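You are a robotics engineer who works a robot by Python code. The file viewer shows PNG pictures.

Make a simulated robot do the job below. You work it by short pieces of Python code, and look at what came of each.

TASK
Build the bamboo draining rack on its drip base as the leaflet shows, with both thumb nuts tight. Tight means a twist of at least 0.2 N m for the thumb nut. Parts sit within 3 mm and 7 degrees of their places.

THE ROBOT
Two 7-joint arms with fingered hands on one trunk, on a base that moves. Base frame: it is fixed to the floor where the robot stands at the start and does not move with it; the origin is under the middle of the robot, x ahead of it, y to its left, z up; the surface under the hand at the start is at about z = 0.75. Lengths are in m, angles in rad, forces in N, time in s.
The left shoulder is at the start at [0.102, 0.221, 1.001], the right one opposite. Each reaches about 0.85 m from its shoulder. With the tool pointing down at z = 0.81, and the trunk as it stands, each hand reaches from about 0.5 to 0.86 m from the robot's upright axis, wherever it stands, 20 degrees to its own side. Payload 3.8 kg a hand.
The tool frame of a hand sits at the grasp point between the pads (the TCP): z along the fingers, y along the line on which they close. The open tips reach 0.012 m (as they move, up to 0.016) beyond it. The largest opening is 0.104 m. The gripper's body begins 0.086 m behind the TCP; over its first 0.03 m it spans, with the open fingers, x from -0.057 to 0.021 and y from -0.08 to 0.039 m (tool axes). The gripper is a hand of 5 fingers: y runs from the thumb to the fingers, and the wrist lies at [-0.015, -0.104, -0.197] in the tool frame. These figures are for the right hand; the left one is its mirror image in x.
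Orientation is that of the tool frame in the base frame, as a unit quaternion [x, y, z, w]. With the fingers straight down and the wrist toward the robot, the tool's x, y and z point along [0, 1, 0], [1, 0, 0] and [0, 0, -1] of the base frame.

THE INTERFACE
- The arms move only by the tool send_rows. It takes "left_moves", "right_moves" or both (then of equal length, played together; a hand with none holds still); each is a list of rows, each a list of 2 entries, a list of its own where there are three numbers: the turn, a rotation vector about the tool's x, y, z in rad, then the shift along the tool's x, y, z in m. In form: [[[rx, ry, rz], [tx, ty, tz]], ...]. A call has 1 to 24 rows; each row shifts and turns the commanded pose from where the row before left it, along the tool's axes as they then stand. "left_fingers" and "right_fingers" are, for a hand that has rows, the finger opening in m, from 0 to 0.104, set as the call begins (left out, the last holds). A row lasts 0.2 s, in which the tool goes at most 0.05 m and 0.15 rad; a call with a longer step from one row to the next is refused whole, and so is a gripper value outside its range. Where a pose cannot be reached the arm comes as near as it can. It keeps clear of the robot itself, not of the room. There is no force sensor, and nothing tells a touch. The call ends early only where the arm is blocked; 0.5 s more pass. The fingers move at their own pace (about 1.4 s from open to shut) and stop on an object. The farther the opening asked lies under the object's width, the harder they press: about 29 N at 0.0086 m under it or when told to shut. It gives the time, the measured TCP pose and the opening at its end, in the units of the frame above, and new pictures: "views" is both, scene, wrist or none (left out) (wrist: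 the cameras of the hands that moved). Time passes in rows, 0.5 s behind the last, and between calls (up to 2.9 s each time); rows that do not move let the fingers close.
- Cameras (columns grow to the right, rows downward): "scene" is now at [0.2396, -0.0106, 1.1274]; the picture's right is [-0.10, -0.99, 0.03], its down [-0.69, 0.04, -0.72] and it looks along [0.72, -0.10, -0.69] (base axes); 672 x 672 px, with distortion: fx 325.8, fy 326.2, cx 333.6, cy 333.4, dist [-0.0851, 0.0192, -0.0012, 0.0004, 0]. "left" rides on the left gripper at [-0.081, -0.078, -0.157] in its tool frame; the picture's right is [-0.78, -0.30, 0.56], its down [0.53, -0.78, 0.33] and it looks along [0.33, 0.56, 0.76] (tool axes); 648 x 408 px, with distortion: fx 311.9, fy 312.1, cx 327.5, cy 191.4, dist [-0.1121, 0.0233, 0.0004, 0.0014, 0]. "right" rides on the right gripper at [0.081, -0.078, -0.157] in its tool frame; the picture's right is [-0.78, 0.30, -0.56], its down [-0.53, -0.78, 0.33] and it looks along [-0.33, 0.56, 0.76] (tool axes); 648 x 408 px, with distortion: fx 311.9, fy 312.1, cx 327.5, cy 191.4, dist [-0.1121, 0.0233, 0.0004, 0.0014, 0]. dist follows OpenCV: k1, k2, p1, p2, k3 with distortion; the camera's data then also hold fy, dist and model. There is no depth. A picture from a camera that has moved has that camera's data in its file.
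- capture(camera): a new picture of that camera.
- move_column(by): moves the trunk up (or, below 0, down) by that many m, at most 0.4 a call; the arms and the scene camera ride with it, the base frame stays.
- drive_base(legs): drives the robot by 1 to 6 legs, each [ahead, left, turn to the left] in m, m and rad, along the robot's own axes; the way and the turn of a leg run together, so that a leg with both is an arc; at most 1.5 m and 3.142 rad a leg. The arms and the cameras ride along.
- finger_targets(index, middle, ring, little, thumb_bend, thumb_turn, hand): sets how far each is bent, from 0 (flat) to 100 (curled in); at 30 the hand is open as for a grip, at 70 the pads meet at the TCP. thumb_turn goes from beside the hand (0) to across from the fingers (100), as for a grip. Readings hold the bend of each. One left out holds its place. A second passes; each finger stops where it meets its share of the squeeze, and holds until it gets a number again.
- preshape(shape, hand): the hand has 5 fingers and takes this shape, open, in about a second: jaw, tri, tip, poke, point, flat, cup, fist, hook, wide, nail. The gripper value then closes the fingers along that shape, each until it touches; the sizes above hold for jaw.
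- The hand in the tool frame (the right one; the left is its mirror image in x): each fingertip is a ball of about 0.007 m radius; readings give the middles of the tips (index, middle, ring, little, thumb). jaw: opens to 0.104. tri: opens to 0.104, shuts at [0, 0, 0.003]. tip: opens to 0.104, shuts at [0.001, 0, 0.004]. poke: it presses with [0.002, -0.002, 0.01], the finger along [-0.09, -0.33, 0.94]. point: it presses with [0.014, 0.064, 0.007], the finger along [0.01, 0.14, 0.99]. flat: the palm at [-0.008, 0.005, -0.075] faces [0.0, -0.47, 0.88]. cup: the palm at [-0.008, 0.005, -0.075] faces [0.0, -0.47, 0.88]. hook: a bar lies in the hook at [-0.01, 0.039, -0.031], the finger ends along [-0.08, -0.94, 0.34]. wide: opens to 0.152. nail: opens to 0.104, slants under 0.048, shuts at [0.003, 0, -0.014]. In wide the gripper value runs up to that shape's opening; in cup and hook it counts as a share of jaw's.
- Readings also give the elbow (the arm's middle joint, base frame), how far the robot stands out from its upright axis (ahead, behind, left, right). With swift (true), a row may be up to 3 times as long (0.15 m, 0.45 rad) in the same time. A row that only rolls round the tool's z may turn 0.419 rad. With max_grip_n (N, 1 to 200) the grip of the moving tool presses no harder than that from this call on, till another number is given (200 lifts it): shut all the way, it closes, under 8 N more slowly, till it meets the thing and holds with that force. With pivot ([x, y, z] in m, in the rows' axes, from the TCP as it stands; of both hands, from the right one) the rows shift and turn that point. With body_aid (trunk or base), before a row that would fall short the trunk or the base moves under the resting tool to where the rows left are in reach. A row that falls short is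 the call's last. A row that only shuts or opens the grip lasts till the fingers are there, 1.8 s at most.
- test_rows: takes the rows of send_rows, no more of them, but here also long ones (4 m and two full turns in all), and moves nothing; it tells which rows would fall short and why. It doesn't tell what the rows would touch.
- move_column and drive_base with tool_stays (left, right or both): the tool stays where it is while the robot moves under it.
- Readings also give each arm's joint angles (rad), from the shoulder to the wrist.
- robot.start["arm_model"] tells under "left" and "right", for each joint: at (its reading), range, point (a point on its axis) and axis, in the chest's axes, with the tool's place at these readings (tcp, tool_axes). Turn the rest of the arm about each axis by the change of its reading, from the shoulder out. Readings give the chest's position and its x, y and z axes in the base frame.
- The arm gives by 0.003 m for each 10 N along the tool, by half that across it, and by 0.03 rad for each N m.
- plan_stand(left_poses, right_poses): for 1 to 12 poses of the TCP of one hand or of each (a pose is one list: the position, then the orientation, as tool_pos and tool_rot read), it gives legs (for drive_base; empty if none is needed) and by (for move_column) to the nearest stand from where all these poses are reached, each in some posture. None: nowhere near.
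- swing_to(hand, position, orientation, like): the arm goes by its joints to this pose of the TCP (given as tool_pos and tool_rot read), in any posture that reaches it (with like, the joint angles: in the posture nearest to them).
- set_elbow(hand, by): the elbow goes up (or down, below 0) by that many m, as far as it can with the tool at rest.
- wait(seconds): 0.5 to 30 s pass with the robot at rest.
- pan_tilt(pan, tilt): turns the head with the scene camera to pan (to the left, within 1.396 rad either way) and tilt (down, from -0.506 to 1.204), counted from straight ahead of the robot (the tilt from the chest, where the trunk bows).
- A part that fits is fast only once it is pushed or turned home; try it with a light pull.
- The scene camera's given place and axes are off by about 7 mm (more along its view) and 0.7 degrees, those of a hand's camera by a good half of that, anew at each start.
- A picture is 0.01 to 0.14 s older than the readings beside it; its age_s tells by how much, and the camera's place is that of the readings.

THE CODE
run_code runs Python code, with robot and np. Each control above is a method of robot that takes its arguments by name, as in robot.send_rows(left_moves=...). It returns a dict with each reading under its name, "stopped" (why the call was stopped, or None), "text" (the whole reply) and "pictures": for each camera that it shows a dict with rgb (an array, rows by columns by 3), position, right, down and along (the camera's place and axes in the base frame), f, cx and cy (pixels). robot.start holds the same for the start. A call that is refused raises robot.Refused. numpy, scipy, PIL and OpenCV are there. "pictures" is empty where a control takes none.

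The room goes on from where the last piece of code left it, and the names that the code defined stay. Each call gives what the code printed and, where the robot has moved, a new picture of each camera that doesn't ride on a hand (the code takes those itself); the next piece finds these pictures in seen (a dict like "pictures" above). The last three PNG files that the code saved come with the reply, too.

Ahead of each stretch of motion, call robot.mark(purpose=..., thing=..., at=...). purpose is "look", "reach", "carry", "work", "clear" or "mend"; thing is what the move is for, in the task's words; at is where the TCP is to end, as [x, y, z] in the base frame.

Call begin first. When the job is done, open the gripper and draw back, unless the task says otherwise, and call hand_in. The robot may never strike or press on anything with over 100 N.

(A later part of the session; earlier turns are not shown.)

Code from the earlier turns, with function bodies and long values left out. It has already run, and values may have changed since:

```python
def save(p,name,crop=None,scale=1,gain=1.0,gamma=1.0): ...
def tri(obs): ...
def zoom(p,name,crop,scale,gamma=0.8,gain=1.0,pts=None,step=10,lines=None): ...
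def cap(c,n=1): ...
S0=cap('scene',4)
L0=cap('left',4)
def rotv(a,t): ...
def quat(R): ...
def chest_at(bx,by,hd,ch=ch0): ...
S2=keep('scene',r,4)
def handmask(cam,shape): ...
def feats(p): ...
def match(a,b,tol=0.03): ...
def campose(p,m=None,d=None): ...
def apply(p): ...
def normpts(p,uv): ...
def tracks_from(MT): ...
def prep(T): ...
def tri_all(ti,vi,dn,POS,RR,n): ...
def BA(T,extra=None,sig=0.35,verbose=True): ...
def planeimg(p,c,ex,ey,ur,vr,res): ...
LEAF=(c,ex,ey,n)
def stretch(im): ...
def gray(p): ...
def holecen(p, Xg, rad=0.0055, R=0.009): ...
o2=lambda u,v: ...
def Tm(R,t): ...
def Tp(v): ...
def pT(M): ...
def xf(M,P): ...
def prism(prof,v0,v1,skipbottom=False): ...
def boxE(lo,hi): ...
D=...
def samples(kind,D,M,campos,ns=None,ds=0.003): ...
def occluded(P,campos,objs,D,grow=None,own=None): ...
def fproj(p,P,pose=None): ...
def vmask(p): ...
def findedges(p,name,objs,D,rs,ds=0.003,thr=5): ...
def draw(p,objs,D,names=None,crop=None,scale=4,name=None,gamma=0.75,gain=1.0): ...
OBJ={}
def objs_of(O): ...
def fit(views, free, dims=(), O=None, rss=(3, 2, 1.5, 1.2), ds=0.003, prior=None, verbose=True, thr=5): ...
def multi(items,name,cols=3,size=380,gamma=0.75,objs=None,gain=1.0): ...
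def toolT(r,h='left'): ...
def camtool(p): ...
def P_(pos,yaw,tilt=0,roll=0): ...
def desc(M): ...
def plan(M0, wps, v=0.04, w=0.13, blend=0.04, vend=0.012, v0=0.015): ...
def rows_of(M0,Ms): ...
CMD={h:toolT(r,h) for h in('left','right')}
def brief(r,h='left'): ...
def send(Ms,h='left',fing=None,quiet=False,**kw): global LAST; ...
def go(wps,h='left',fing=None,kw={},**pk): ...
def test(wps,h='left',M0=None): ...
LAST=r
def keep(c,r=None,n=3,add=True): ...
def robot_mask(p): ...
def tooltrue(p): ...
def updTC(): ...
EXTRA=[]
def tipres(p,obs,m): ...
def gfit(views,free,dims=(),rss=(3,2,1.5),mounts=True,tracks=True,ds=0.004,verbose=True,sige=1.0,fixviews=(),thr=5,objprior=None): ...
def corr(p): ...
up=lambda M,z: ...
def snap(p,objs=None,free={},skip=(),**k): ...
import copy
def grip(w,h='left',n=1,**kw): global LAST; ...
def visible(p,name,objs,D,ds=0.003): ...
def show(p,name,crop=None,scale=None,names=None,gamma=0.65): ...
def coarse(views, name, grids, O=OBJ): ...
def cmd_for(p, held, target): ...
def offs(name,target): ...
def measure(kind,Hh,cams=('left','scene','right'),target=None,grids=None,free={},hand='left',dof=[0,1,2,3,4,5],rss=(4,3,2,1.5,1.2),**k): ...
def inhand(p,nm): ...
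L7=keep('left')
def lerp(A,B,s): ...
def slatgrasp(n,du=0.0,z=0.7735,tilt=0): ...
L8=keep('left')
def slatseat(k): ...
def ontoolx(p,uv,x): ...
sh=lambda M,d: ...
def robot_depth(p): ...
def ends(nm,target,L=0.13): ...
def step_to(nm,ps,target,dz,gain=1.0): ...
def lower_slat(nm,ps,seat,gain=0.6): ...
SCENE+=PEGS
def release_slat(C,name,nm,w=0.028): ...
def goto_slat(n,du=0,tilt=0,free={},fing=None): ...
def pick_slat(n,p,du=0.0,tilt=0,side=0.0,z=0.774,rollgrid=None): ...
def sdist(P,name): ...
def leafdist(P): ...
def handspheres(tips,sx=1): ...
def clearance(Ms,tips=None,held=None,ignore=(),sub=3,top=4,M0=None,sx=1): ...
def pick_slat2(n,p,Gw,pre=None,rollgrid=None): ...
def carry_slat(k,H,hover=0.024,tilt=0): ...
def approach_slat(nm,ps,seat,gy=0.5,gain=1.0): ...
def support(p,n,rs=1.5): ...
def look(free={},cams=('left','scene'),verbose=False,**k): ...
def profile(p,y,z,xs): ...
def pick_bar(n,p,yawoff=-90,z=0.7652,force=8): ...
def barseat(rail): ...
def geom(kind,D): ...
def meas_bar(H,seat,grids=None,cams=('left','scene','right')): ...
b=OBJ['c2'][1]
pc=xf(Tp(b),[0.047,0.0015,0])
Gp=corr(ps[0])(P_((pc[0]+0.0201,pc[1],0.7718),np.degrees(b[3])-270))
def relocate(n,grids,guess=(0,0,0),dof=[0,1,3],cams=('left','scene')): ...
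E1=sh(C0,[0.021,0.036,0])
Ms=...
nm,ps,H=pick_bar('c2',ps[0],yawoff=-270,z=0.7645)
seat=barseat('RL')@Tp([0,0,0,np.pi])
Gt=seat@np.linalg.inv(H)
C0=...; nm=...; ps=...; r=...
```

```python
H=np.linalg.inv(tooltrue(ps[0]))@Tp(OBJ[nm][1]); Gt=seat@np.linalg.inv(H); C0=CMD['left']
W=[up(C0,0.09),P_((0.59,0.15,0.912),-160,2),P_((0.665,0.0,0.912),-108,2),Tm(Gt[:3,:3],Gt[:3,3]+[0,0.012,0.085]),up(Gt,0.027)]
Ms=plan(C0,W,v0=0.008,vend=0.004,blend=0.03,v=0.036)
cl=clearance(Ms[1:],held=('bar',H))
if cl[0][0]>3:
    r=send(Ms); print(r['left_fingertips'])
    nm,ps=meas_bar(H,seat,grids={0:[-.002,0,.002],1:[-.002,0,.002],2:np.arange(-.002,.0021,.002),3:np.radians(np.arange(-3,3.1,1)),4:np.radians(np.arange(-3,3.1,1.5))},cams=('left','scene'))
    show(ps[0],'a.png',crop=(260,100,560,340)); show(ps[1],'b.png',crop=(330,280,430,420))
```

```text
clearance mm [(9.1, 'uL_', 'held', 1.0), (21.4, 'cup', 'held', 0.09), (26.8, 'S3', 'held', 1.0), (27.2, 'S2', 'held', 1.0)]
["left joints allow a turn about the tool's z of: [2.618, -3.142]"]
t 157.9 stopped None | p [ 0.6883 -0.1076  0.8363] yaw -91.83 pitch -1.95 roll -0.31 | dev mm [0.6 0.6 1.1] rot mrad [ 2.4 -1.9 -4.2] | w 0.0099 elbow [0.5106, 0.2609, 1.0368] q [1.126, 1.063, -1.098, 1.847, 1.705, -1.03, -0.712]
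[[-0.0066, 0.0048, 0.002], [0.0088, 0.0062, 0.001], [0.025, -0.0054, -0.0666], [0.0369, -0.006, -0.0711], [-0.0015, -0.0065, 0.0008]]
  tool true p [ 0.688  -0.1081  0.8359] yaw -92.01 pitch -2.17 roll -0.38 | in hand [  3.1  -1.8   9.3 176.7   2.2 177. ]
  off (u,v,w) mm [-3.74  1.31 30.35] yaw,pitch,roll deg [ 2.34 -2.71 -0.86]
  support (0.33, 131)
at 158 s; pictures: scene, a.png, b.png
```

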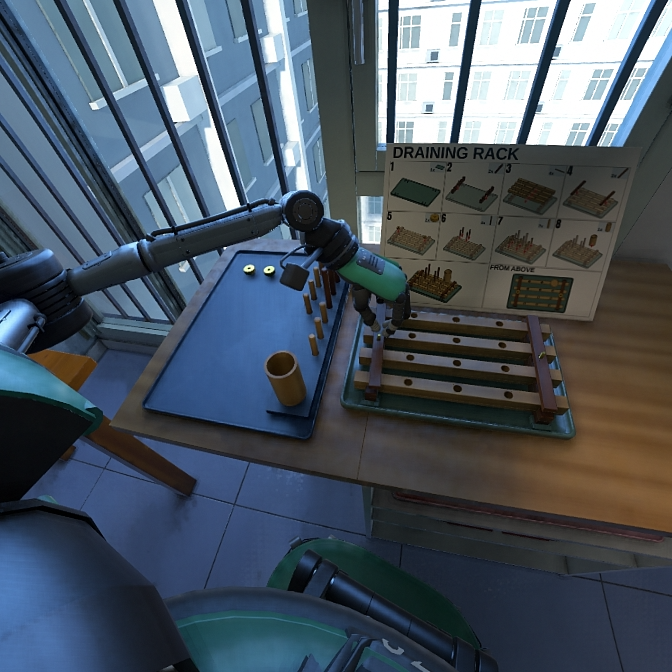

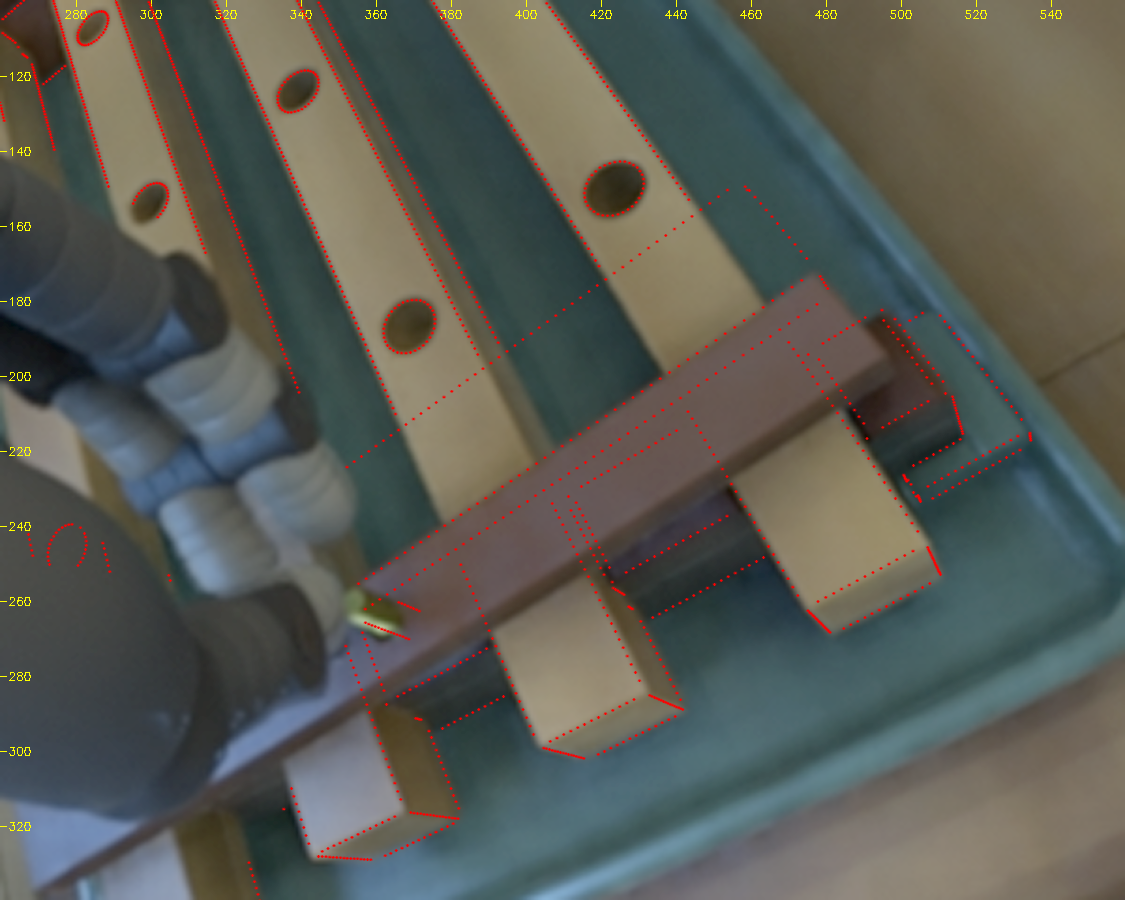

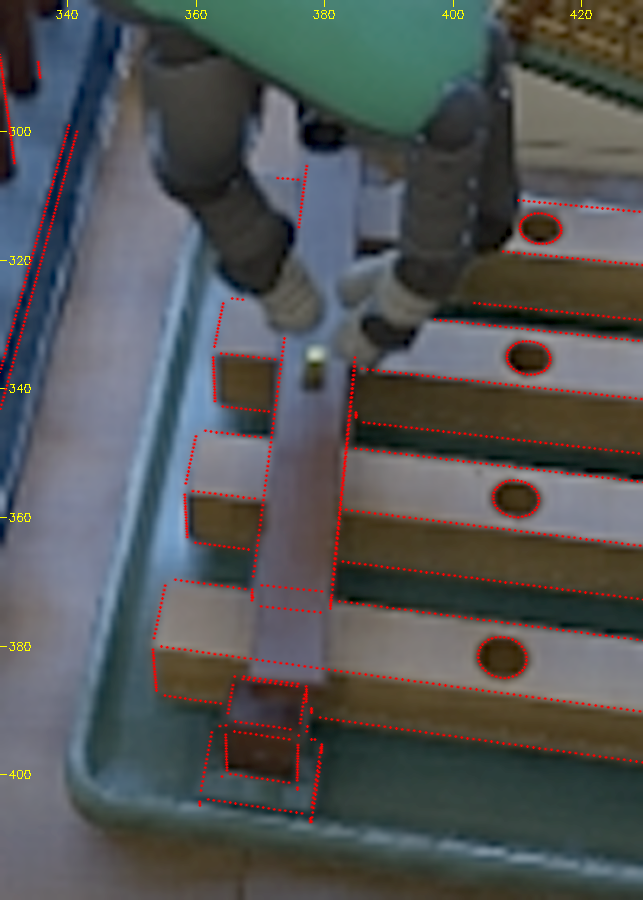

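```python
OBJ['BL']=['bar',pT(seat)]; SCENE.append('BL')
ps=relocate('BL',{2:np.arange(-.002,.0061,.001),3:np.radians(np.arange(-6,6.1,1)),4:np.radians(np.arange(-2,2.1,1))},dof=[0,1,2,3,4,5])
offs('BL',seat); print(ps[0]['r']['time'])
show(ps[0],'a.png',crop=(260,100,560,340)); show(ps[1],'b.png',crop=(330,280,430,420))
```

```text
tool true p [ 0.688  -0.1081  0.8359] yaw -92.03 pitch -2.18 roll -0.39
   BL [ 0.6877 -0.1043  0.7963] [182.14  -0.    -1.11] support [(0.9, 188), (0.94, 201)]
  off (u,v,w) mm [-0.25 -1.07  0.09] yaw,pitch,roll deg [ 3.28 -0.   -1.11]
157.9
at 158 s; pictures: a.png, b.png
```

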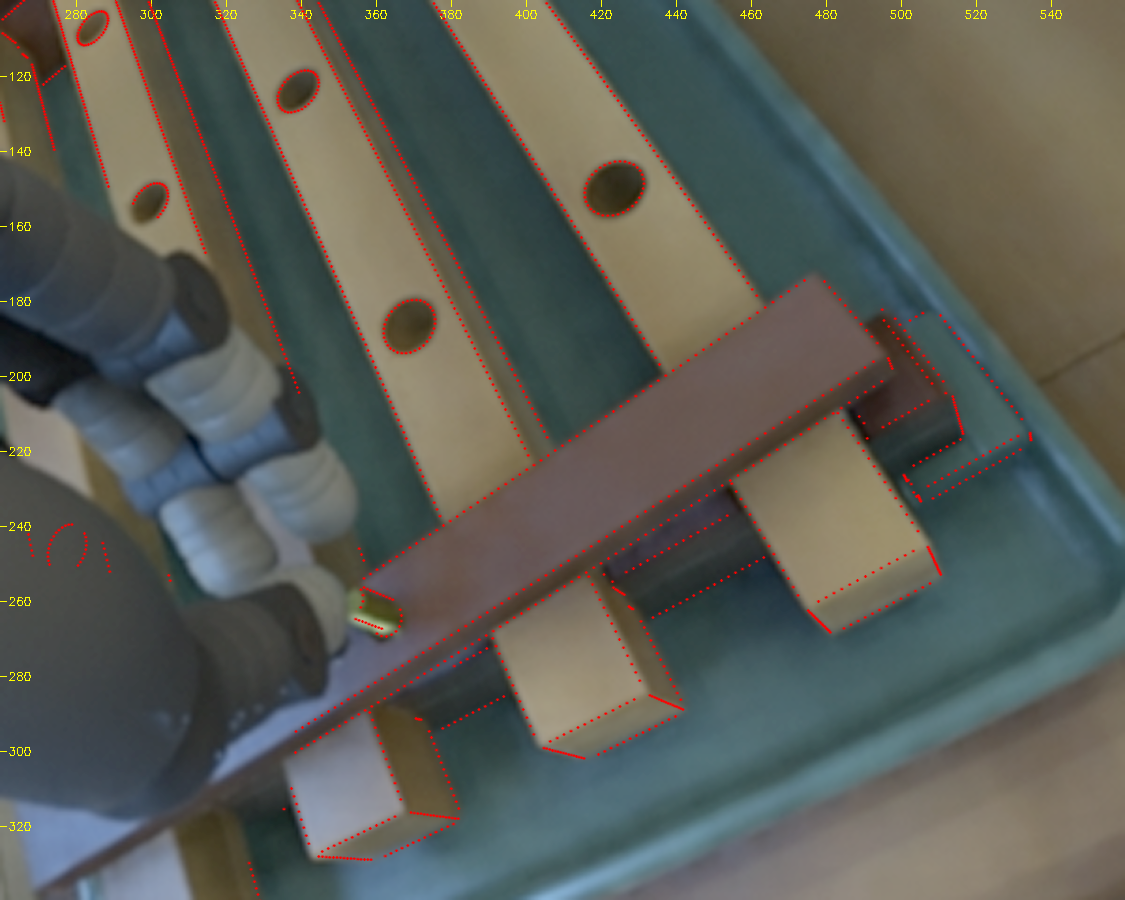

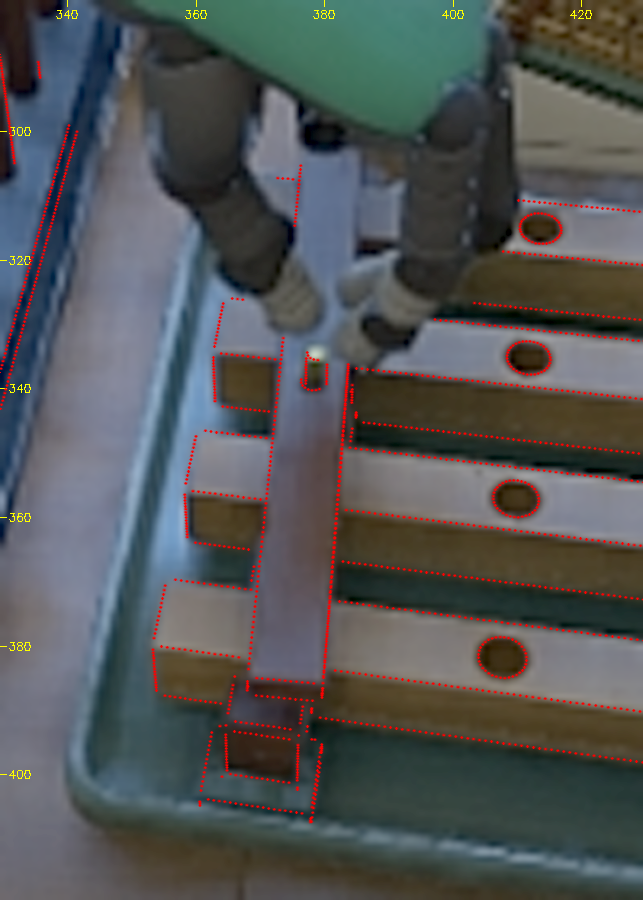

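```python
Gw=P_((0.6874,-0.1053-0.002,0.8078),-90.6,2.0); robot.mark(purpose='mend',thing='second clamp bar',at=Gw[:3,3].tolist())
G=corr(ps[0])(Gw); C0=CMD['left']
r=send([lerp(C0,G,s) for s in(0.05,0.25,0.55,0.85,1.0)],fing=0.028)
r=grip(0.0,max_grip_n=5)
ps=relocate('BL',{3:np.radians(np.arange(-7,2.1,0.5))},dof=[0,1,2,3]); v=offs('BL',seat)
show(ps[0],'a.png',crop=(260,100,560,340))
```

```text
["left joints allow a turn about the tool's z of: [2.618, -3.142]"]
t 159.6 stopped None | p [ 0.6872 -0.1093  0.8073] yaw -90.35 pitch -1.83 roll 0.12 | dev mm [ 0.2 -1.9  0.2] rot mrad [ 1.4 -2.6 -3.2] | w 0.0272 elbow [0.508, 0.2644, 1.0282] q [1.077, 1.056, -1.119, 1.834, 1.656, -0.965, -0.71]
t 160.9 stopped None | p [ 0.6872 -0.1093  0.8077] yaw -90.46 pitch -1.83 roll 0.01 | dev mm [ 0.2 -1.9  0.6] rot mrad [ 1.4 -0.7 -5.2] | w 0.0116 elbow [0.5061, 0.2635, 1.029] q [1.079, 1.056, -1.117, 1.834, 1.656, -0.965, -0.71]
[[-0.0095, 0.0108, 0.0043], [0.0088, 0.0113, 0.004], [0.0251, -0.0073, -0.057], [0.0357, -0.0084, -0.0634], [-0.0002, -0.0177, 0.0029]]
  tool true p [ 0.688  -0.109   0.8077] yaw -90.54 pitch -2.07 roll 0.04
   BL [ 0.6876 -0.1053  0.7962] [180.04  -0.    -1.11] support [(0.82, 151), (0.9, 165)]
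  off (u,v,w) mm [-0.17  0.02 -0.03] yaw,pitch,roll deg [ 1.18 -0.   -1.11]
at 161 s; pictures: scene, a.png
```

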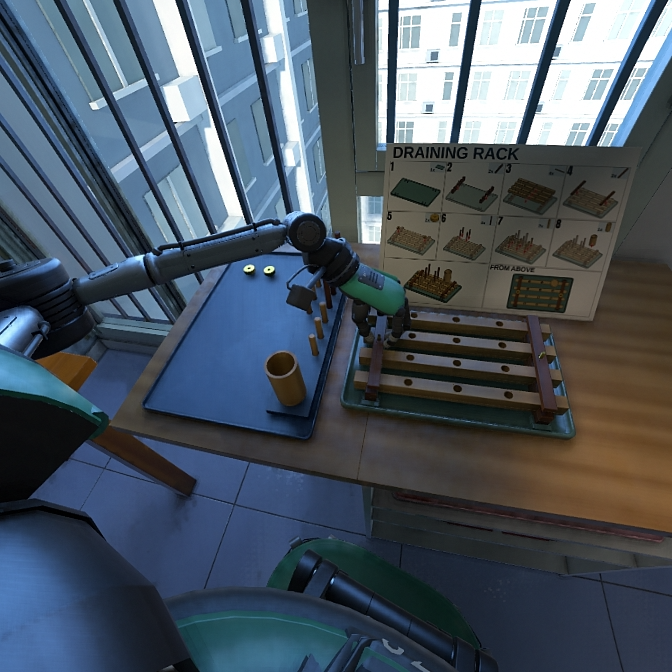

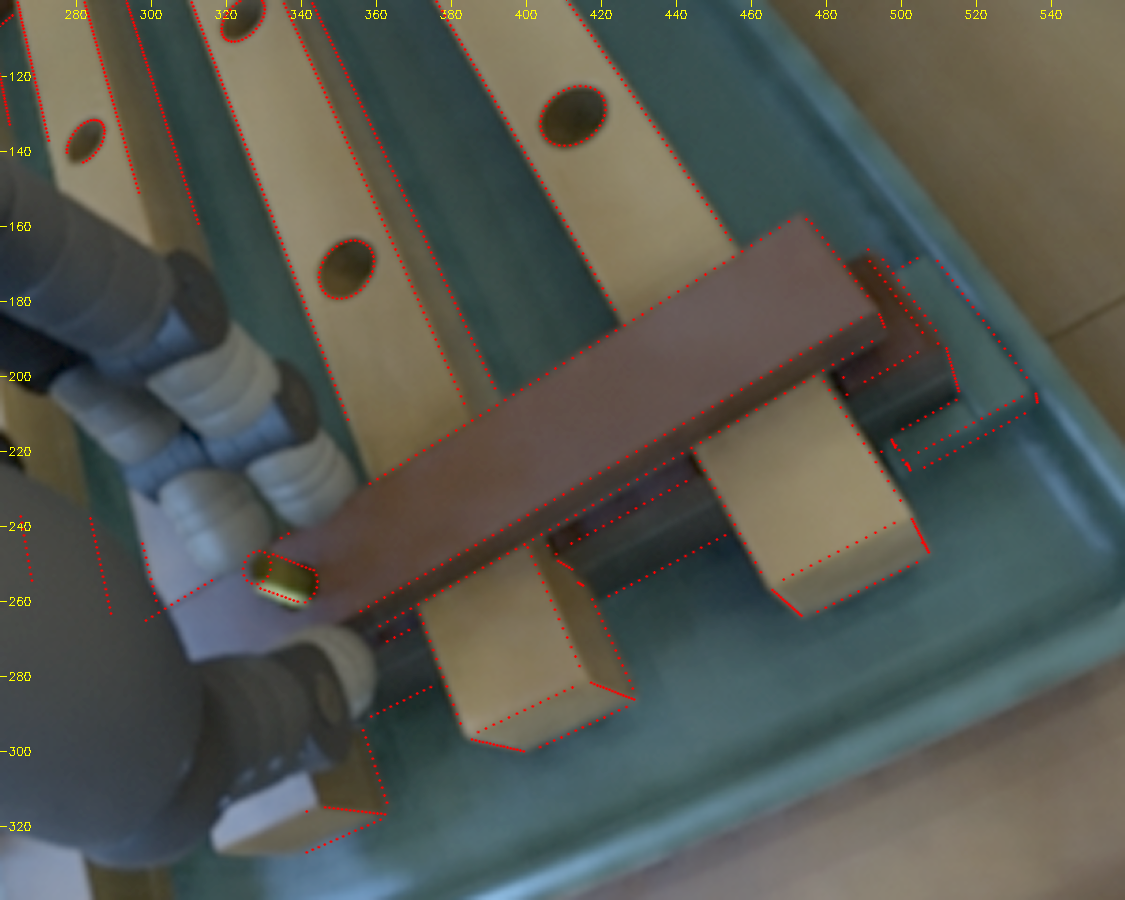

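```python
def rotabout(M,c,deg):
    R=rotv([0,0,1],np.radians(deg)); c=np.array([c[0],c[1],0.]); return Tm(R@M[:3,:3],c+R@(M[:3,3]-c))
r=send([rotabout(CMD['left'],OBJ['uL_'][1],-1.2)],quiet=True)
robot.mark(purpose='clear',thing='second clamp bar',at=up(CMD['left'],0.06)[:3,3].tolist())
r=grip(0.036)
ps=relocate('BL',{3:np.radians(np.arange(-3,2.1,0.5))},dof=[0,1,2,3]); v=offs('BL',seat); OBJ['BL'][1][4:]=0
NV=[p for p in EXTRA if p['cam']=='left' and p['r']['time'] in(34.3,84.5,46.7,100.5)]+[L7,L8]
multi([(L7,OBJ['n1'][1][:3]+[0,0,0.01],0.022),(L7,OBJ['n2'][1][:3]+[0,0,0.01],0.022),(NV[0],OBJ['n2'][1][:3]+[0,0,0.01],0.022),(L8,OBJ['n1'][1][:3]+[0,0,0.01],0.022),(NV[1],OBJ['n1'][1][:3]+[0,0,0.01],0.022),(S0,OBJ['n1'][1][:3]+[0,0,0.01],0.022)],'a.png',gamma=0.6)
LF=[p for p in EXTRA if p['cam']=='left' and p['r']['time'] in(68.4,121.3)]
c,ex,ey,n=LEAF
ims=[planeimg(p,c,ex,ey,(-0.2,0.02),(-0.08,0.03),0.0002) for p in LF]
save(np.vstack(ims),'b.png',gamma=0.7)
```

```text
["left joints allow a turn about the tool's z of: [2.618, -3.142]"]
t 163.4 stopped None | p [ 0.6868 -0.1089  0.8086] yaw -91.38 pitch -1.83 roll 0.02 | dev mm [-0.2 -1.5  1.5] rot mrad [ 1.4 -1.  -0.3] | w 0.0328 elbow [0.506, 0.2633, 1.0284] q [1.077, 1.054, -1.115, 1.831, 1.669, -0.976, -0.731]
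[[-0.009, 0.0247, 0.0057], [0.0076, 0.0255, 0.0037], [0.025, -0.0074, -0.0564], [0.0363, -0.0073, -0.0612], [-0.0002, -0.0265, 0.0026]]
  tool true p [ 0.6871 -0.1082  0.8077] yaw -91.51 pitch -2.05 roll 0.04
   BL [ 0.6876 -0.1044  0.7969] [177.42  -0.    -1.11] support [(0.88, 184), (0.95, 241)]
  off (u,v,w) mm [-0.21 -0.91  0.67] yaw,pitch,roll deg [-1.43 -0.   -1.11]
at 163 s; pictures: scene, a.png, b.png
```

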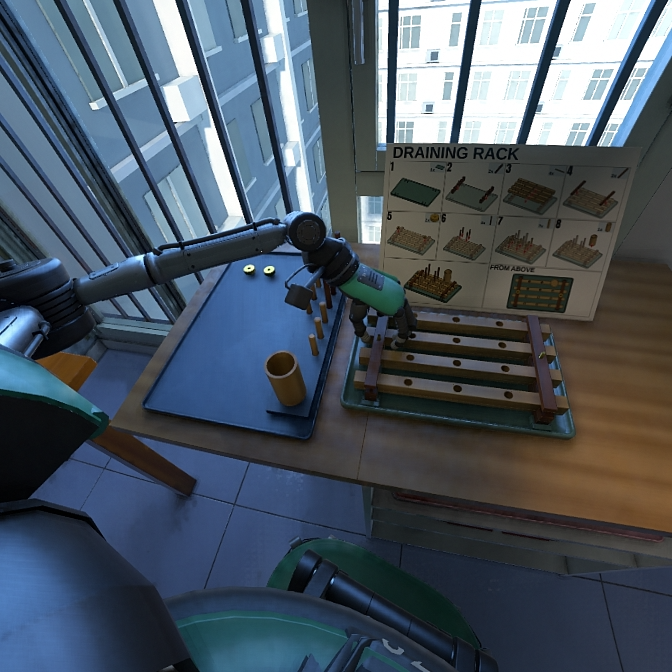

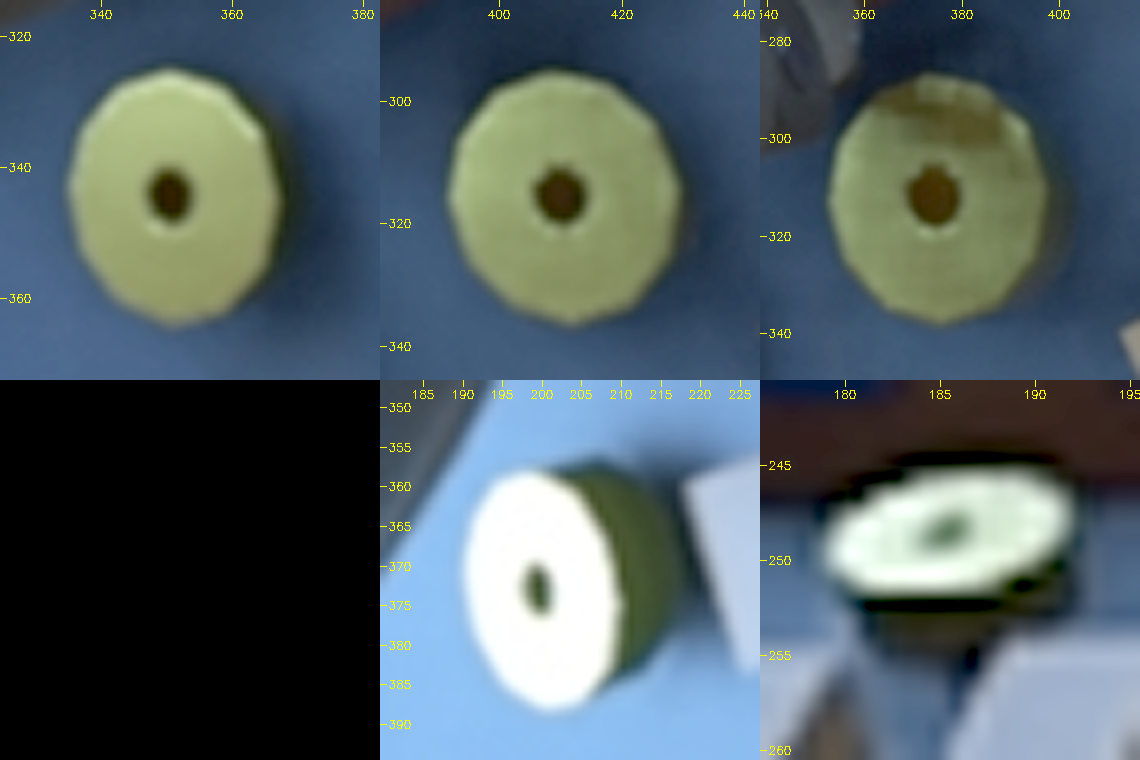

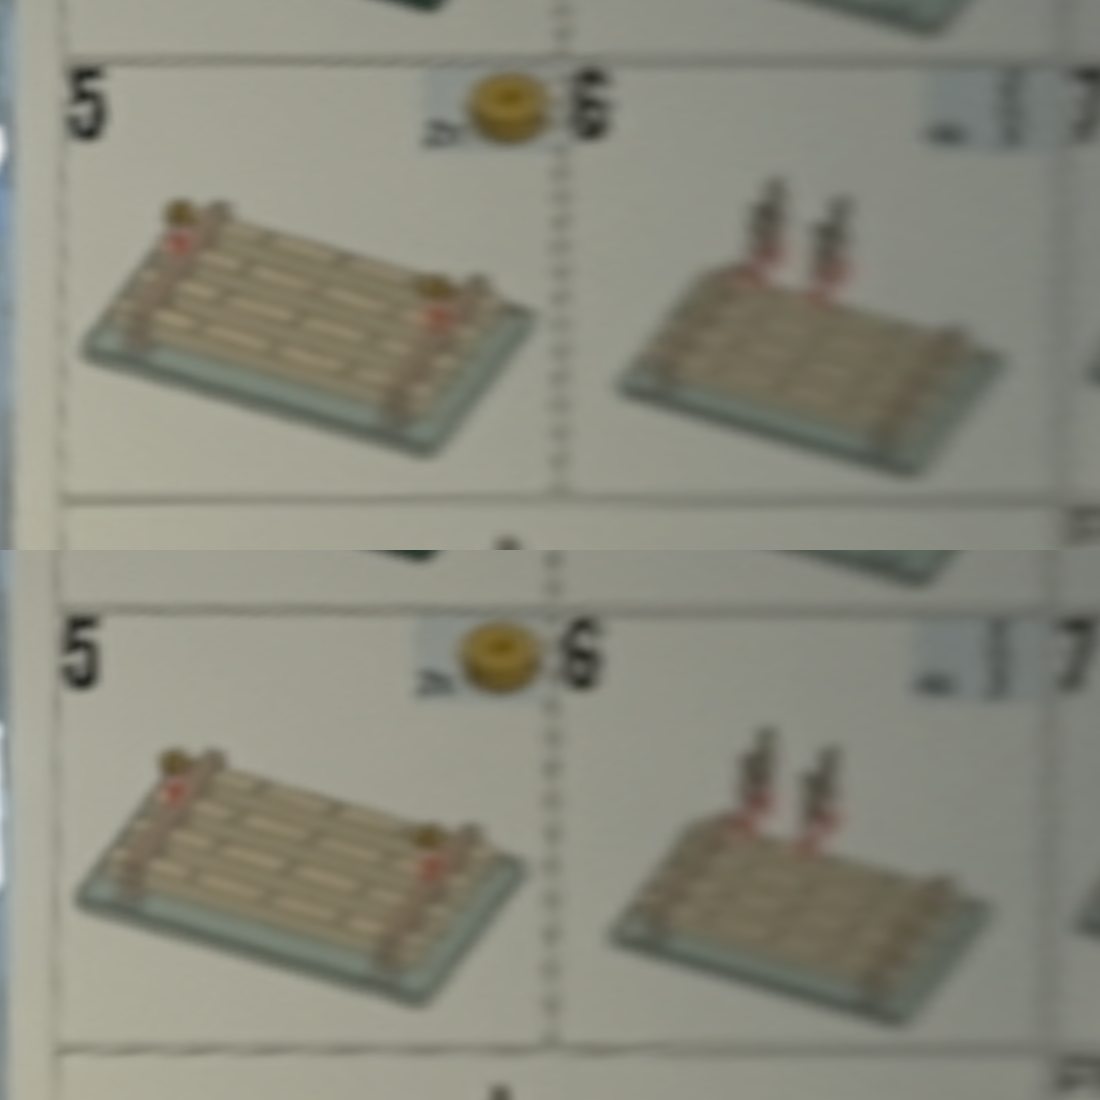

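```python
_geom4=geom
def geom(kind,D):
    if kind=='nut':
        Hn=D['nH']; z0=Hn-D['nh']
        return [('C',(0,0,Hn),D['nR']),('C',(0,0,z0),D['nR']),('C',(0,0,Hn),D['nr']),('S',(0,0,z0+0.0015),(0,0,Hn-0.0015),D['nR'])],[],[((0,0),D['nR'],z0,Hn-0.0003),((0,0),0.006,0,z0)]
    return _geom4(kind,D)
D.update(nH=0.0146,nh=0.009,nr=0.0028)
for n in('n1','n2'): OBJ[n][1][2]=0.7544
VV=[p for p in EXTRA if p['cam']=='left' and p['r']['time'] in(34.3,84.5,100.5,105.0)]+[L7,L8,S0,S2,L0]
for p in VV: p['skip']=[n for n in p['objs'] if n not in('n1','n2')]
gfit(VV,{'n1':[0,1],'n2':[0,1]},['nH','nh','nR','nr'],mounts=False,tracks=False,ds=0.0015,thr=3,fixviews=VV,rss=(2,2,1.5,1.2))
for p in VV: p['skip']=()
b=OBJ['n2'][1]; Gw=P_((b[0],b[1],0.7685),-30); C0=CMD['left']
W=[up(C0,0.06),P_((0.72,-0.02,0.915),-80),P_((0.85,0.15,0.905),-38),up(Gw,0.075),up(Gw,0.03)]
Ms=plan(C0,W,blend=0.03,v0=0.008,vend=0.005); cl=clearance(Ms[2:]+[Gw],top=5); t=robot.test_rows(left_moves=rows_of(C0,W))['text']; print(t.split('\n')[0])
if 'every row' in t and cl[0][0]>0:
    robot.mark(purpose='reach',thing='thumb nut',at=Gw[:3,3].tolist())
    r=send(Ms,fing=0.038); print(r['left_fingertips'])
    ps=look({'n2':[0,1],'n1':[0,1],'BL':[0,1,2,3]},cams=('left','scene'))
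    show(ps[0],'a.png')
```

```text
n1 [0.8952 0.2265 0.7544] deg [0. 0. 0.] sd [0.1 0.1]
n2 [0.8942 0.1745 0.7544] deg [0. 0. 0.] sd [0.1 0.1]
{'nH': 0.0146, 'nh': 0.0089, 'nR': 0.0132, 'nr': 0.0031}
scene d [ 0.1 -0.  -0.3 -0.  -0.2  0.2]
scene d [ 0.1  0.   0.2  0.2 -0.2 -0. ]
left d [-0.7  0.4 -0.4  2.6 -0.2 -1.3]
edges 1321 mad 0.16
  clearance mm [(5.8, 'n2', 'th', 1.0), (24.6, 'n1', 'th', 1.0), (36.5, 'q1', 'f0', 0.31), (47.6, 'uL_', 'f0', 0.0), (51.3, 'q2', 'f1', 0.33)]
every row is in reach
["left joints allow a turn about the tool's z of: [0.698, -2.269]"]
t 167.2 stopped None | p [0.895  0.1748 0.7998] yaw -30.16 pitch -0.02 roll 0.26 | dev mm [0.8 0.3 1.3] rot mrad [ 3.7 -2.5 -2.7] | w 0.034 elbow [0.4891, 0.2874, 1.0536] q [1.103, 1.18, -1.042, 1.171, 1.62, -0.805, -0.396]
[[-0.0091, 0.0254, 0.0053], [0.0093, 0.026, 0.0044], [0.025, -0.0074, -0.0564], [0.0363, -0.0073, -0.0612], [0.0002, -0.0267, 0.0026]]
  tool true p [0.8946 0.1746 0.8007] yaw -30.07 pitch 0.08 roll 0.19
   n2 [0.8943 0.1745 0.7544] [0. 0. 0.] support [(0.97, 109), (0.98, 116)]
   n1 [0.8951 0.2265 0.7544] [0. 0. 0.] support [(0, 0), (1.0, 92)]
   BL [ 0.6889 -0.1043  0.7941] [177.61   0.     0.  ] support [(0, 0), (0.98, 270)]
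at 167 s; pictures: scene, a.png
```

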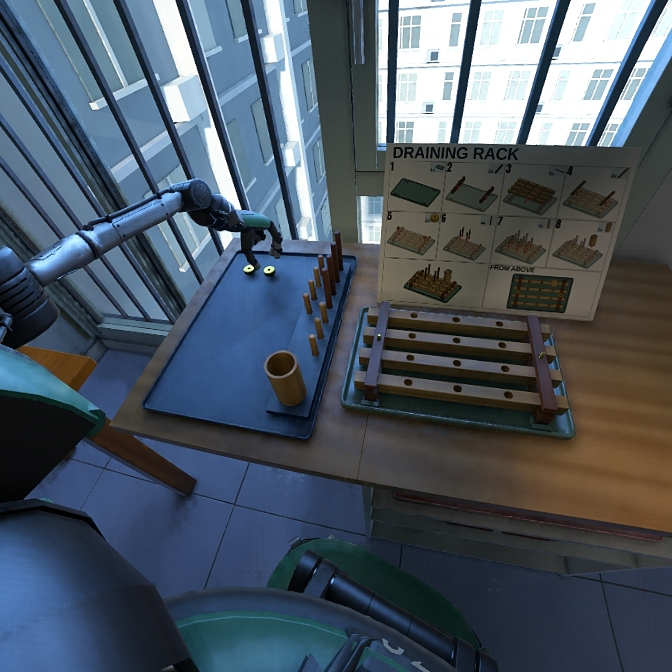

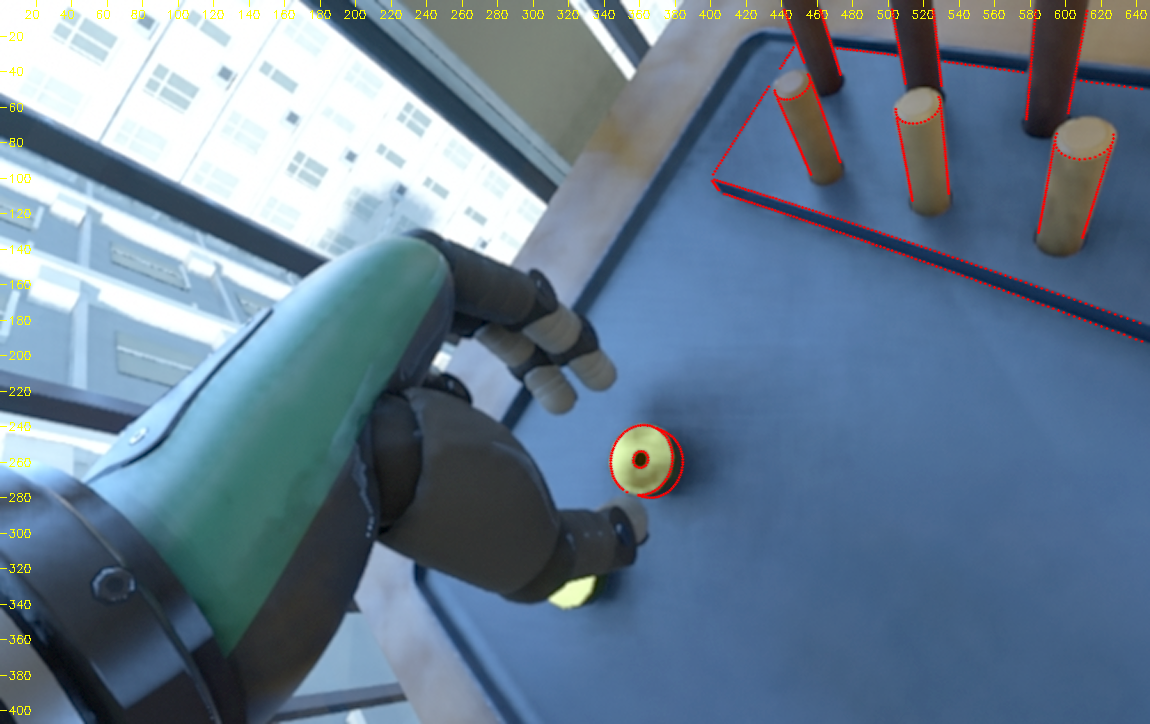

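```python
OBJ['BL'][1]=np.array([0.6876,-0.1048,0.7962,np.radians(177.5),0,0])
def pick_nut(n,p,yaw):
    b=OBJ[n][1]; Gw=P_((b[0],b[1],0.7680),yaw,1.5); G=corr(p)(Gw)
    go(G,v=0.015,vend=0.004,v0=0.007); grip(0.0,max_grip_n=10); SCENE.remove(n)
    Hg=np.linalg.inv(Gw)@Tp(b)
    nm,ps=measure('nut',Hg,cams=('left','scene'),target=Tp(b),dof=[0,1,2,4,5],grids={0:np.arange(-.003,.0031,.001),1:np.arange(-.003,.0031,.001)},verbose=False,objprior=[0.003,0.003,0.001]+[0.03]*3,rss=(3,2,1.5))
    print('  support',support(ps[0],nm))
    return nm,ps,np.linalg.inv(tooltrue(ps[0]))@Tp(OBJ[nm][1])
nm,ps,H=pick_nut('n2',ps[0],-30)
show(ps[0],'a.png',crop=(270,180,410,320)); zoom(ps[1],'b.png',(235,230,305,300),12,gamma=0.6);
```

```text
["left joints allow a turn about the tool's z of: [0.524, -2.269]"]
t 168.1 stopped None | p [0.8937 0.1746 0.7666] yaw -30.25 pitch -1.44 roll -0.03 | dev mm [-0.2  0.2  0.8] rot mrad [ 3.7  0.7 -5.7] | w 0.0341 elbow [0.491, 0.2844, 1.0411] q [1.031, 1.148, -1.031, 1.129, 1.663, -0.721, -0.459]
t 169.2 stopped None | p [0.8936 0.1749 0.7668] yaw -30.16 pitch -1.34 roll 0.02 | dev mm [-0.3  0.5  1. ] rot mrad [ 5.4  1.7 -4. ] | w 0.0172 elbow [0.4889, 0.2842, 1.0413] q [1.033, 1.15, -1.031, 1.129, 1.662, -0.721, -0.459]
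[[-0.0094, 0.0155, 0.004], [0.0089, 0.0157, 0.004], [0.025, -0.0074, -0.0564], [0.0363, -0.0073, -0.0612], [-0.0003, -0.0203, 0.0038]]
  tool true p [0.8936 0.1747 0.7681] yaw -30.02 pitch -1.41 roll -0.07 | in hand [   1.2   -1.2   14.    60.    -1.6 -179.8]
  off (u,v,w) mm [-0.77  1.65 -0.36] yaw,pitch,roll deg [-0.06  0.39 -0.54]
  support (0.88, 67)
at 169 s; pictures: scene, a.png, b.png
```

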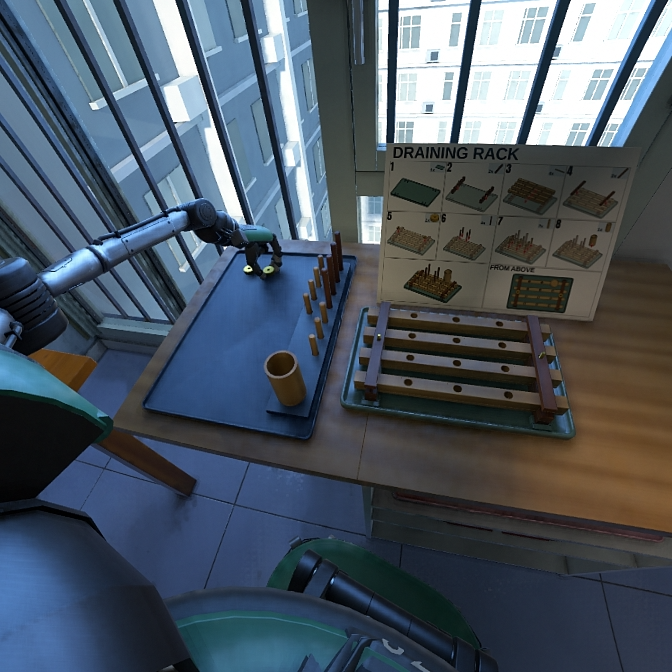

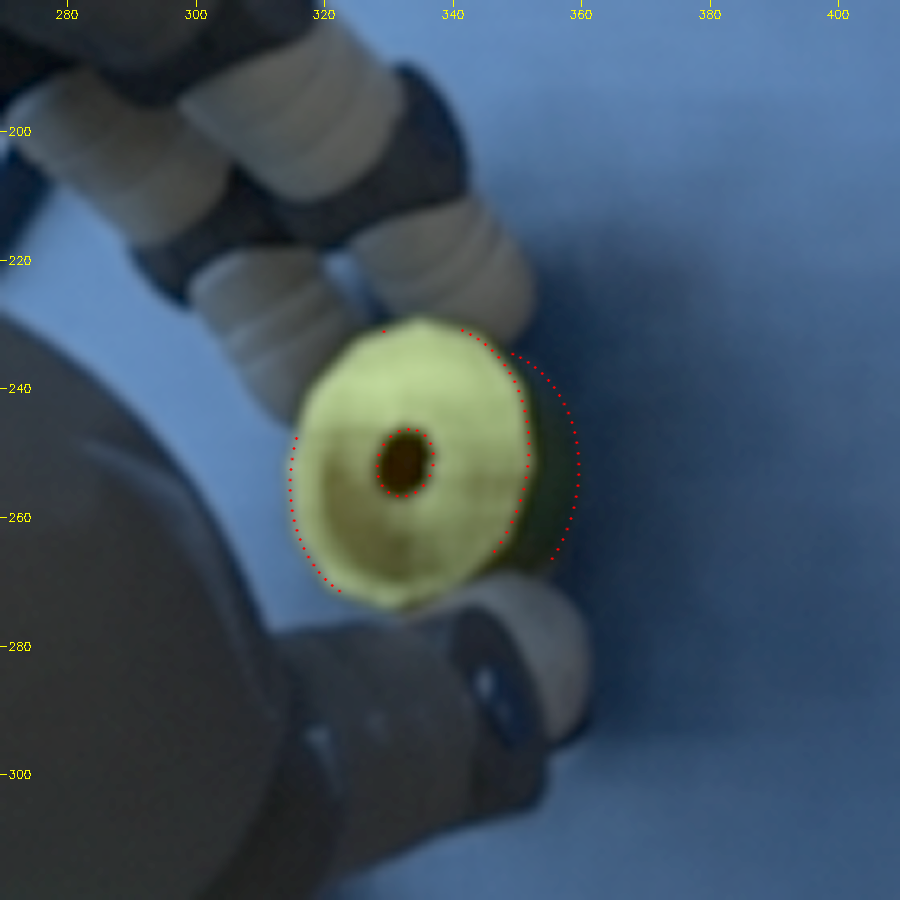

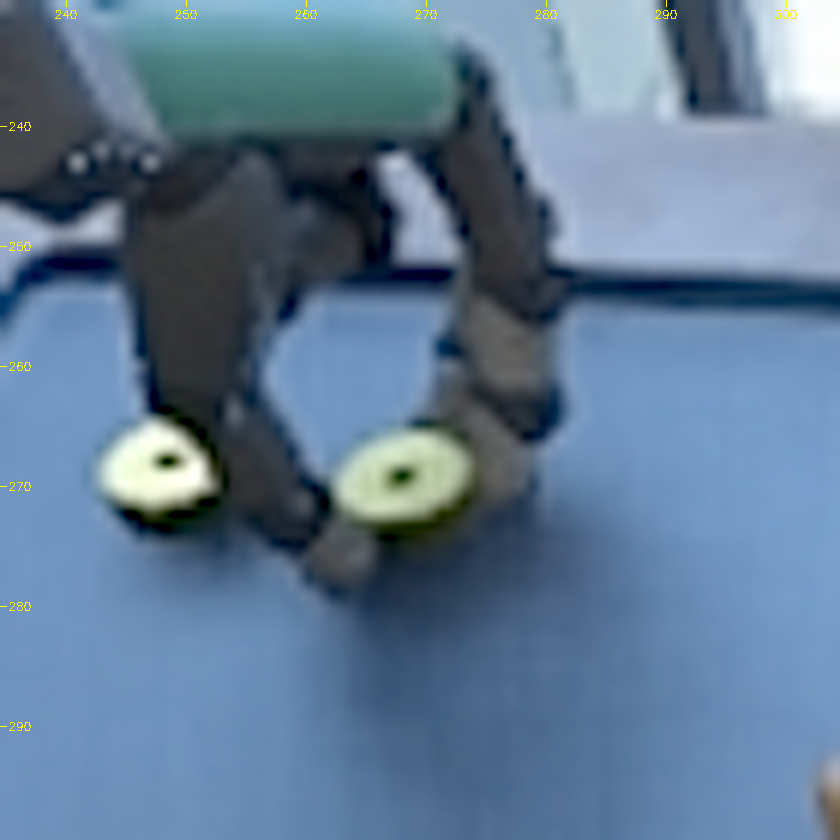

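```python
def nut_target(stud,Mnut,z=None):
    s=OBJ[stud][1]; yaw=pT(Mnut)[3]; return Tp([s[0],s[1],s[2] if z is None else z,yaw])
def level_H(H):
    return H
Mn=tooltrue(ps[0])@H; tgt=nut_target('uL_',Mn); Gt=tgt@np.linalg.inv(H); print(desc(Gt)); C0=CMD['left']
W=[up(C0,0.07),P_((0.83,0.13,0.905),-30,1.5),P_((0.71,-0.05,0.905),-30,1.5),up(Gt,0.05),up(Gt,0.006)]
Ms=plan(C0,W,blend=0.03,v0=0.008,vend=0.004); cl=clearance(Ms[2:],held=('nut',H),top=5)
robot.mark(purpose='carry',thing='thumb nut',at=Gt[:3,3].tolist())
r=send(Ms); print(r['left_fingertips'])
def meas_nut(H,tgt,grids=None,cams=('left','scene'),pr=0.03,pz=0.001):
    nm,ps=measure('nut',H,cams=cams,target=tgt,dof=[0,1,2,4,5],grids=grids,verbose=False,objprior=[0.002,0.002,pz]+[pr]*3,rss=(3,2,1.5,1.2)); print('  support',[support(p,nm) for p in ps]); return nm,ps
nm,ps=meas_nut(H,tgt,{0:np.arange(-.002,.0021,.001),1:np.arange(-.002,.0021,.001)})
show(ps[0],'a.png',crop=(270,160,470,320)); show(ps[1],'b.png',crop=(335,290,425,380))
print(robot.test_rows(left_moves=[[[0,0,-1.6],[0,0,0]],[[0,0,2.5],[0,0,0]],[[0,0,2.5],[0,0,0]]])['text'])
```

```text
p [ 0.6874 -0.1069  0.8311] yaw -30.04 pitch -1.48 roll 0.59
  clearance mm [(15.8, 'uL_', 'th', 1.0), (20.7, 'BL', 'th', 1.0), (29.8, 'S1', 'th', 1.0), (30.5, 'S2', 'f1', 1.0), (32.2, 'q1', 'f0', 0.41)]
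["left joints allow a turn about the tool's z of: [3.665, -2.094]"]
t 172.8 stopped None | p [ 0.6857 -0.1083  0.8384] yaw -30.01 pitch -1.42 roll 0.63 | dev mm [-1.7 -1.4  1.3] rot mrad [1.2 0.5 0.6] | w 0.0158 elbow [0.5009, 0.272, 1.0362] q [1.112, 1.103, -1.185, 2.222, 0.709, -1.161, 0.939]
[[-0.0084, 0.0141, 0.0057], [0.0089, 0.0157, 0.004], [0.0244, -0.0054, -0.0657], [0.0361, -0.0061, -0.0716], [0.0004, -0.0183, 0.0028]]
  tool true p [ 0.6879 -0.1084  0.8374] yaw -30.14 pitch -1.64 roll 0.73 | in hand [   1.5   -0.6   13.    59.9   -1.4 -179.5]
  off (u,v,w) mm [ 1.2  -1.53  7.42] yaw,pitch,roll deg [ 0.04 -0.39  0.37]
  support [(0.93, 57), (1.0, 6)]
every row is in reach
left fingertips at the last pose, as now bent (base frame): [[0.684, -0.092, 0.833], [0.67, -0.103, 0.833], [0.672, -0.129, 0.902], [0.665, -0.137, 0.908], [0.701, -0.121, 0.835]]
at 173 s; pictures: scene, a.png, b.png
```

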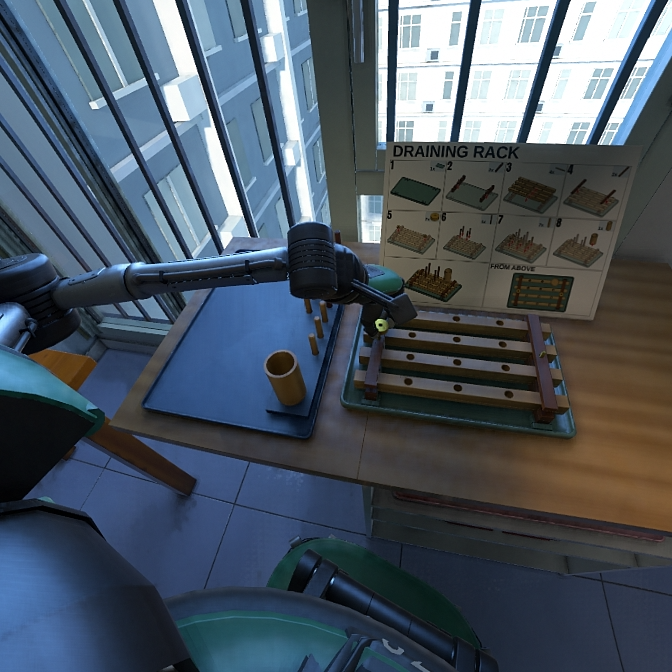

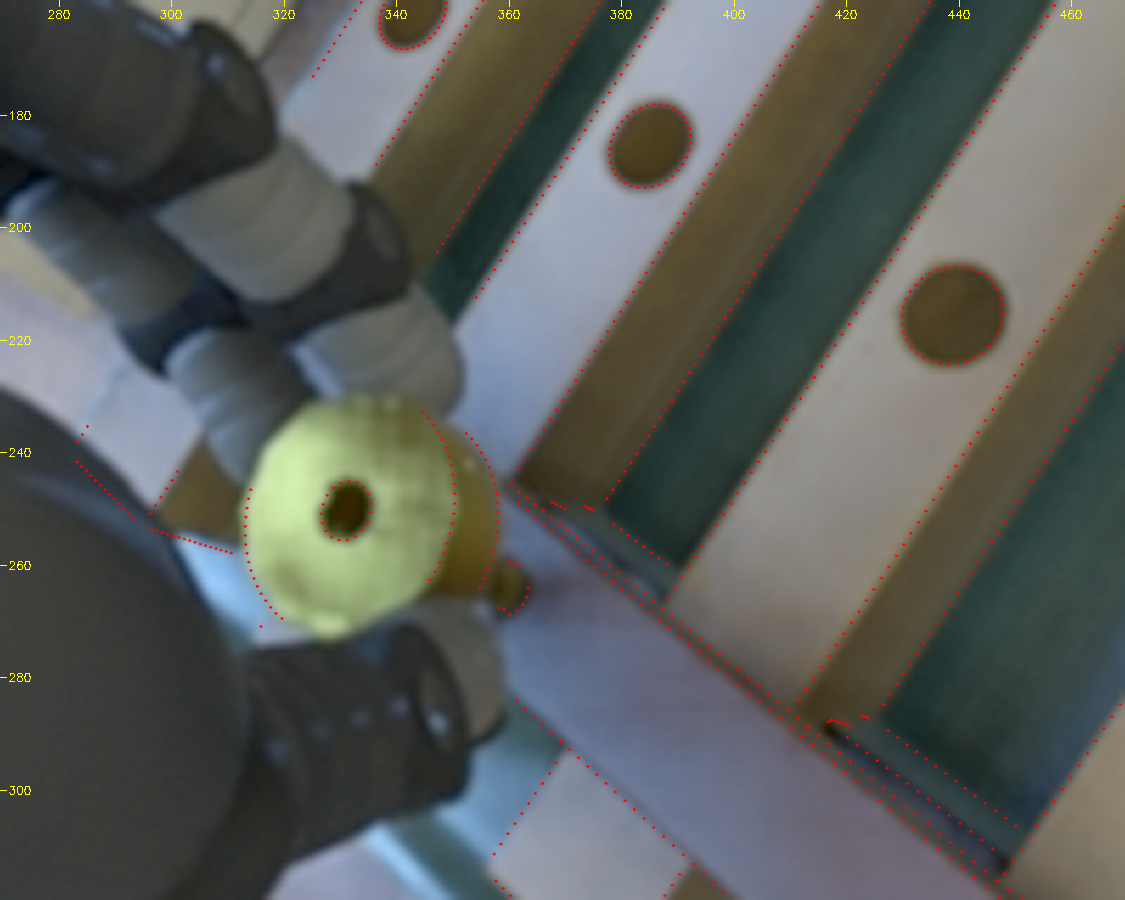

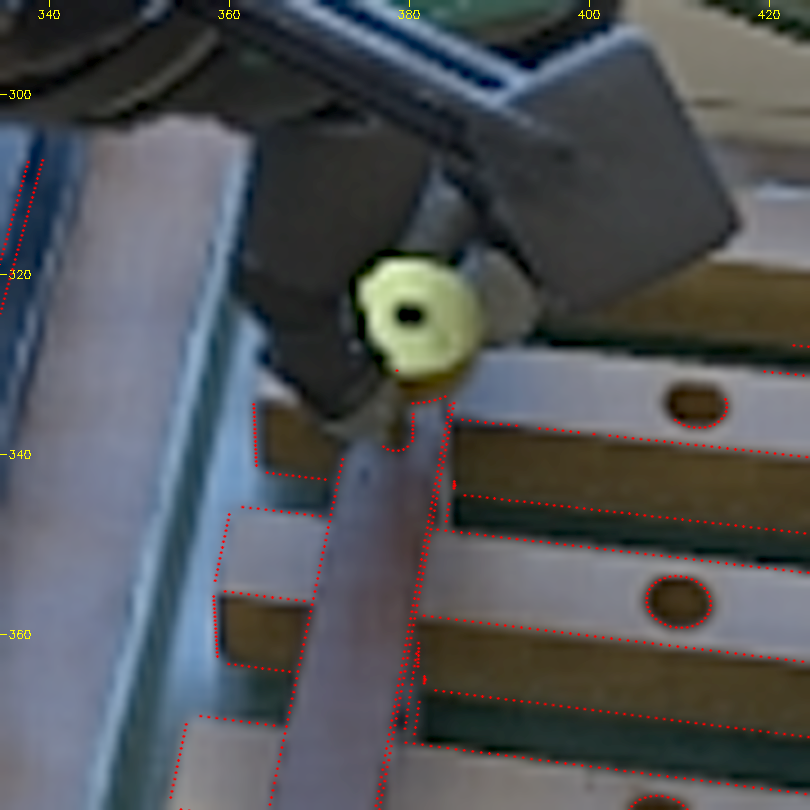

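```python
print(tri([(ps[0],(331.3,250.3)),(ps[1],(380,324.5))]), xf(Tp(OBJ[nm][1]),[0,0,D['nH']]))
Hn0=H.copy(); Hn0[2,3]=0.0136
nm,ps=meas_nut(Hn0,tgt,pz=0.0003,pr=0.02)
C,H=step_to(nm,ps,tgt,0.0025,1.0)
r=go(C,v=0.003,w=0.02,vend=0.0015,v0=0.002)
nm,ps=meas_nut(H,tgt,pz=0.0005,pr=0.02)
print(tri([(ps[0],(331.3,250.3)),(ps[1],holecen(ps[1],xf(Tp(OBJ[nm][1]),[0,0,D['nH']]),R=0.006)[0])]))
show(ps[0],'a.png',crop=(270,160,470,320))
```

```text
(array([ 0.6888, -0.1069,  0.8386]), [array([-0.3,  0. ]), array([0.1, 0.1])]) [ 0.6885 -0.107   0.8391]
  tool true p [ 0.6879 -0.1084  0.8374] yaw -30.14 pitch -1.63 roll 0.73 | in hand [   1.3   -0.8   12.7   59.9   -1.7 -179.4]
  off (u,v,w) mm [ 0.93 -1.53  7.65] yaw,pitch,roll deg [ 0.04 -0.13  0.39]
  support [(0.92, 59), (1.0, 6)]
["left joints allow a turn about the tool's z of: [3.665, -2.094]"]
t 173.7 stopped None | p [ 0.6873 -0.1061  0.8314] yaw -30.10 pitch -1.92 roll 0.35 | dev mm [ 0.8 -0.8 -0.5] rot mrad [-0.7 -6.8 -0.5] | w 0.0158 elbow [0.498, 0.2733, 1.0347] q [1.096, 1.115, -1.187, 2.218, 0.695, -1.131, 0.942]
  tool true p [ 0.6892 -0.1061  0.8316] yaw -30.17 pitch -2.06 roll 0.35 | in hand [   0.6   -1.4   11.4   59.7   -1.9 -179.4]
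  off (u,v,w) mm [1.3  0.28 3.17] yaw,pitch,roll deg [ 0.16 -0.05 -0.16]
  support [(0.84, 61), (0, 0)]
(array([ 0.6885, -0.1051,  0.8348]), [array([-0.,  0.]), array([0., 0.])])
at 174 s; pictures: scene, a.png
```

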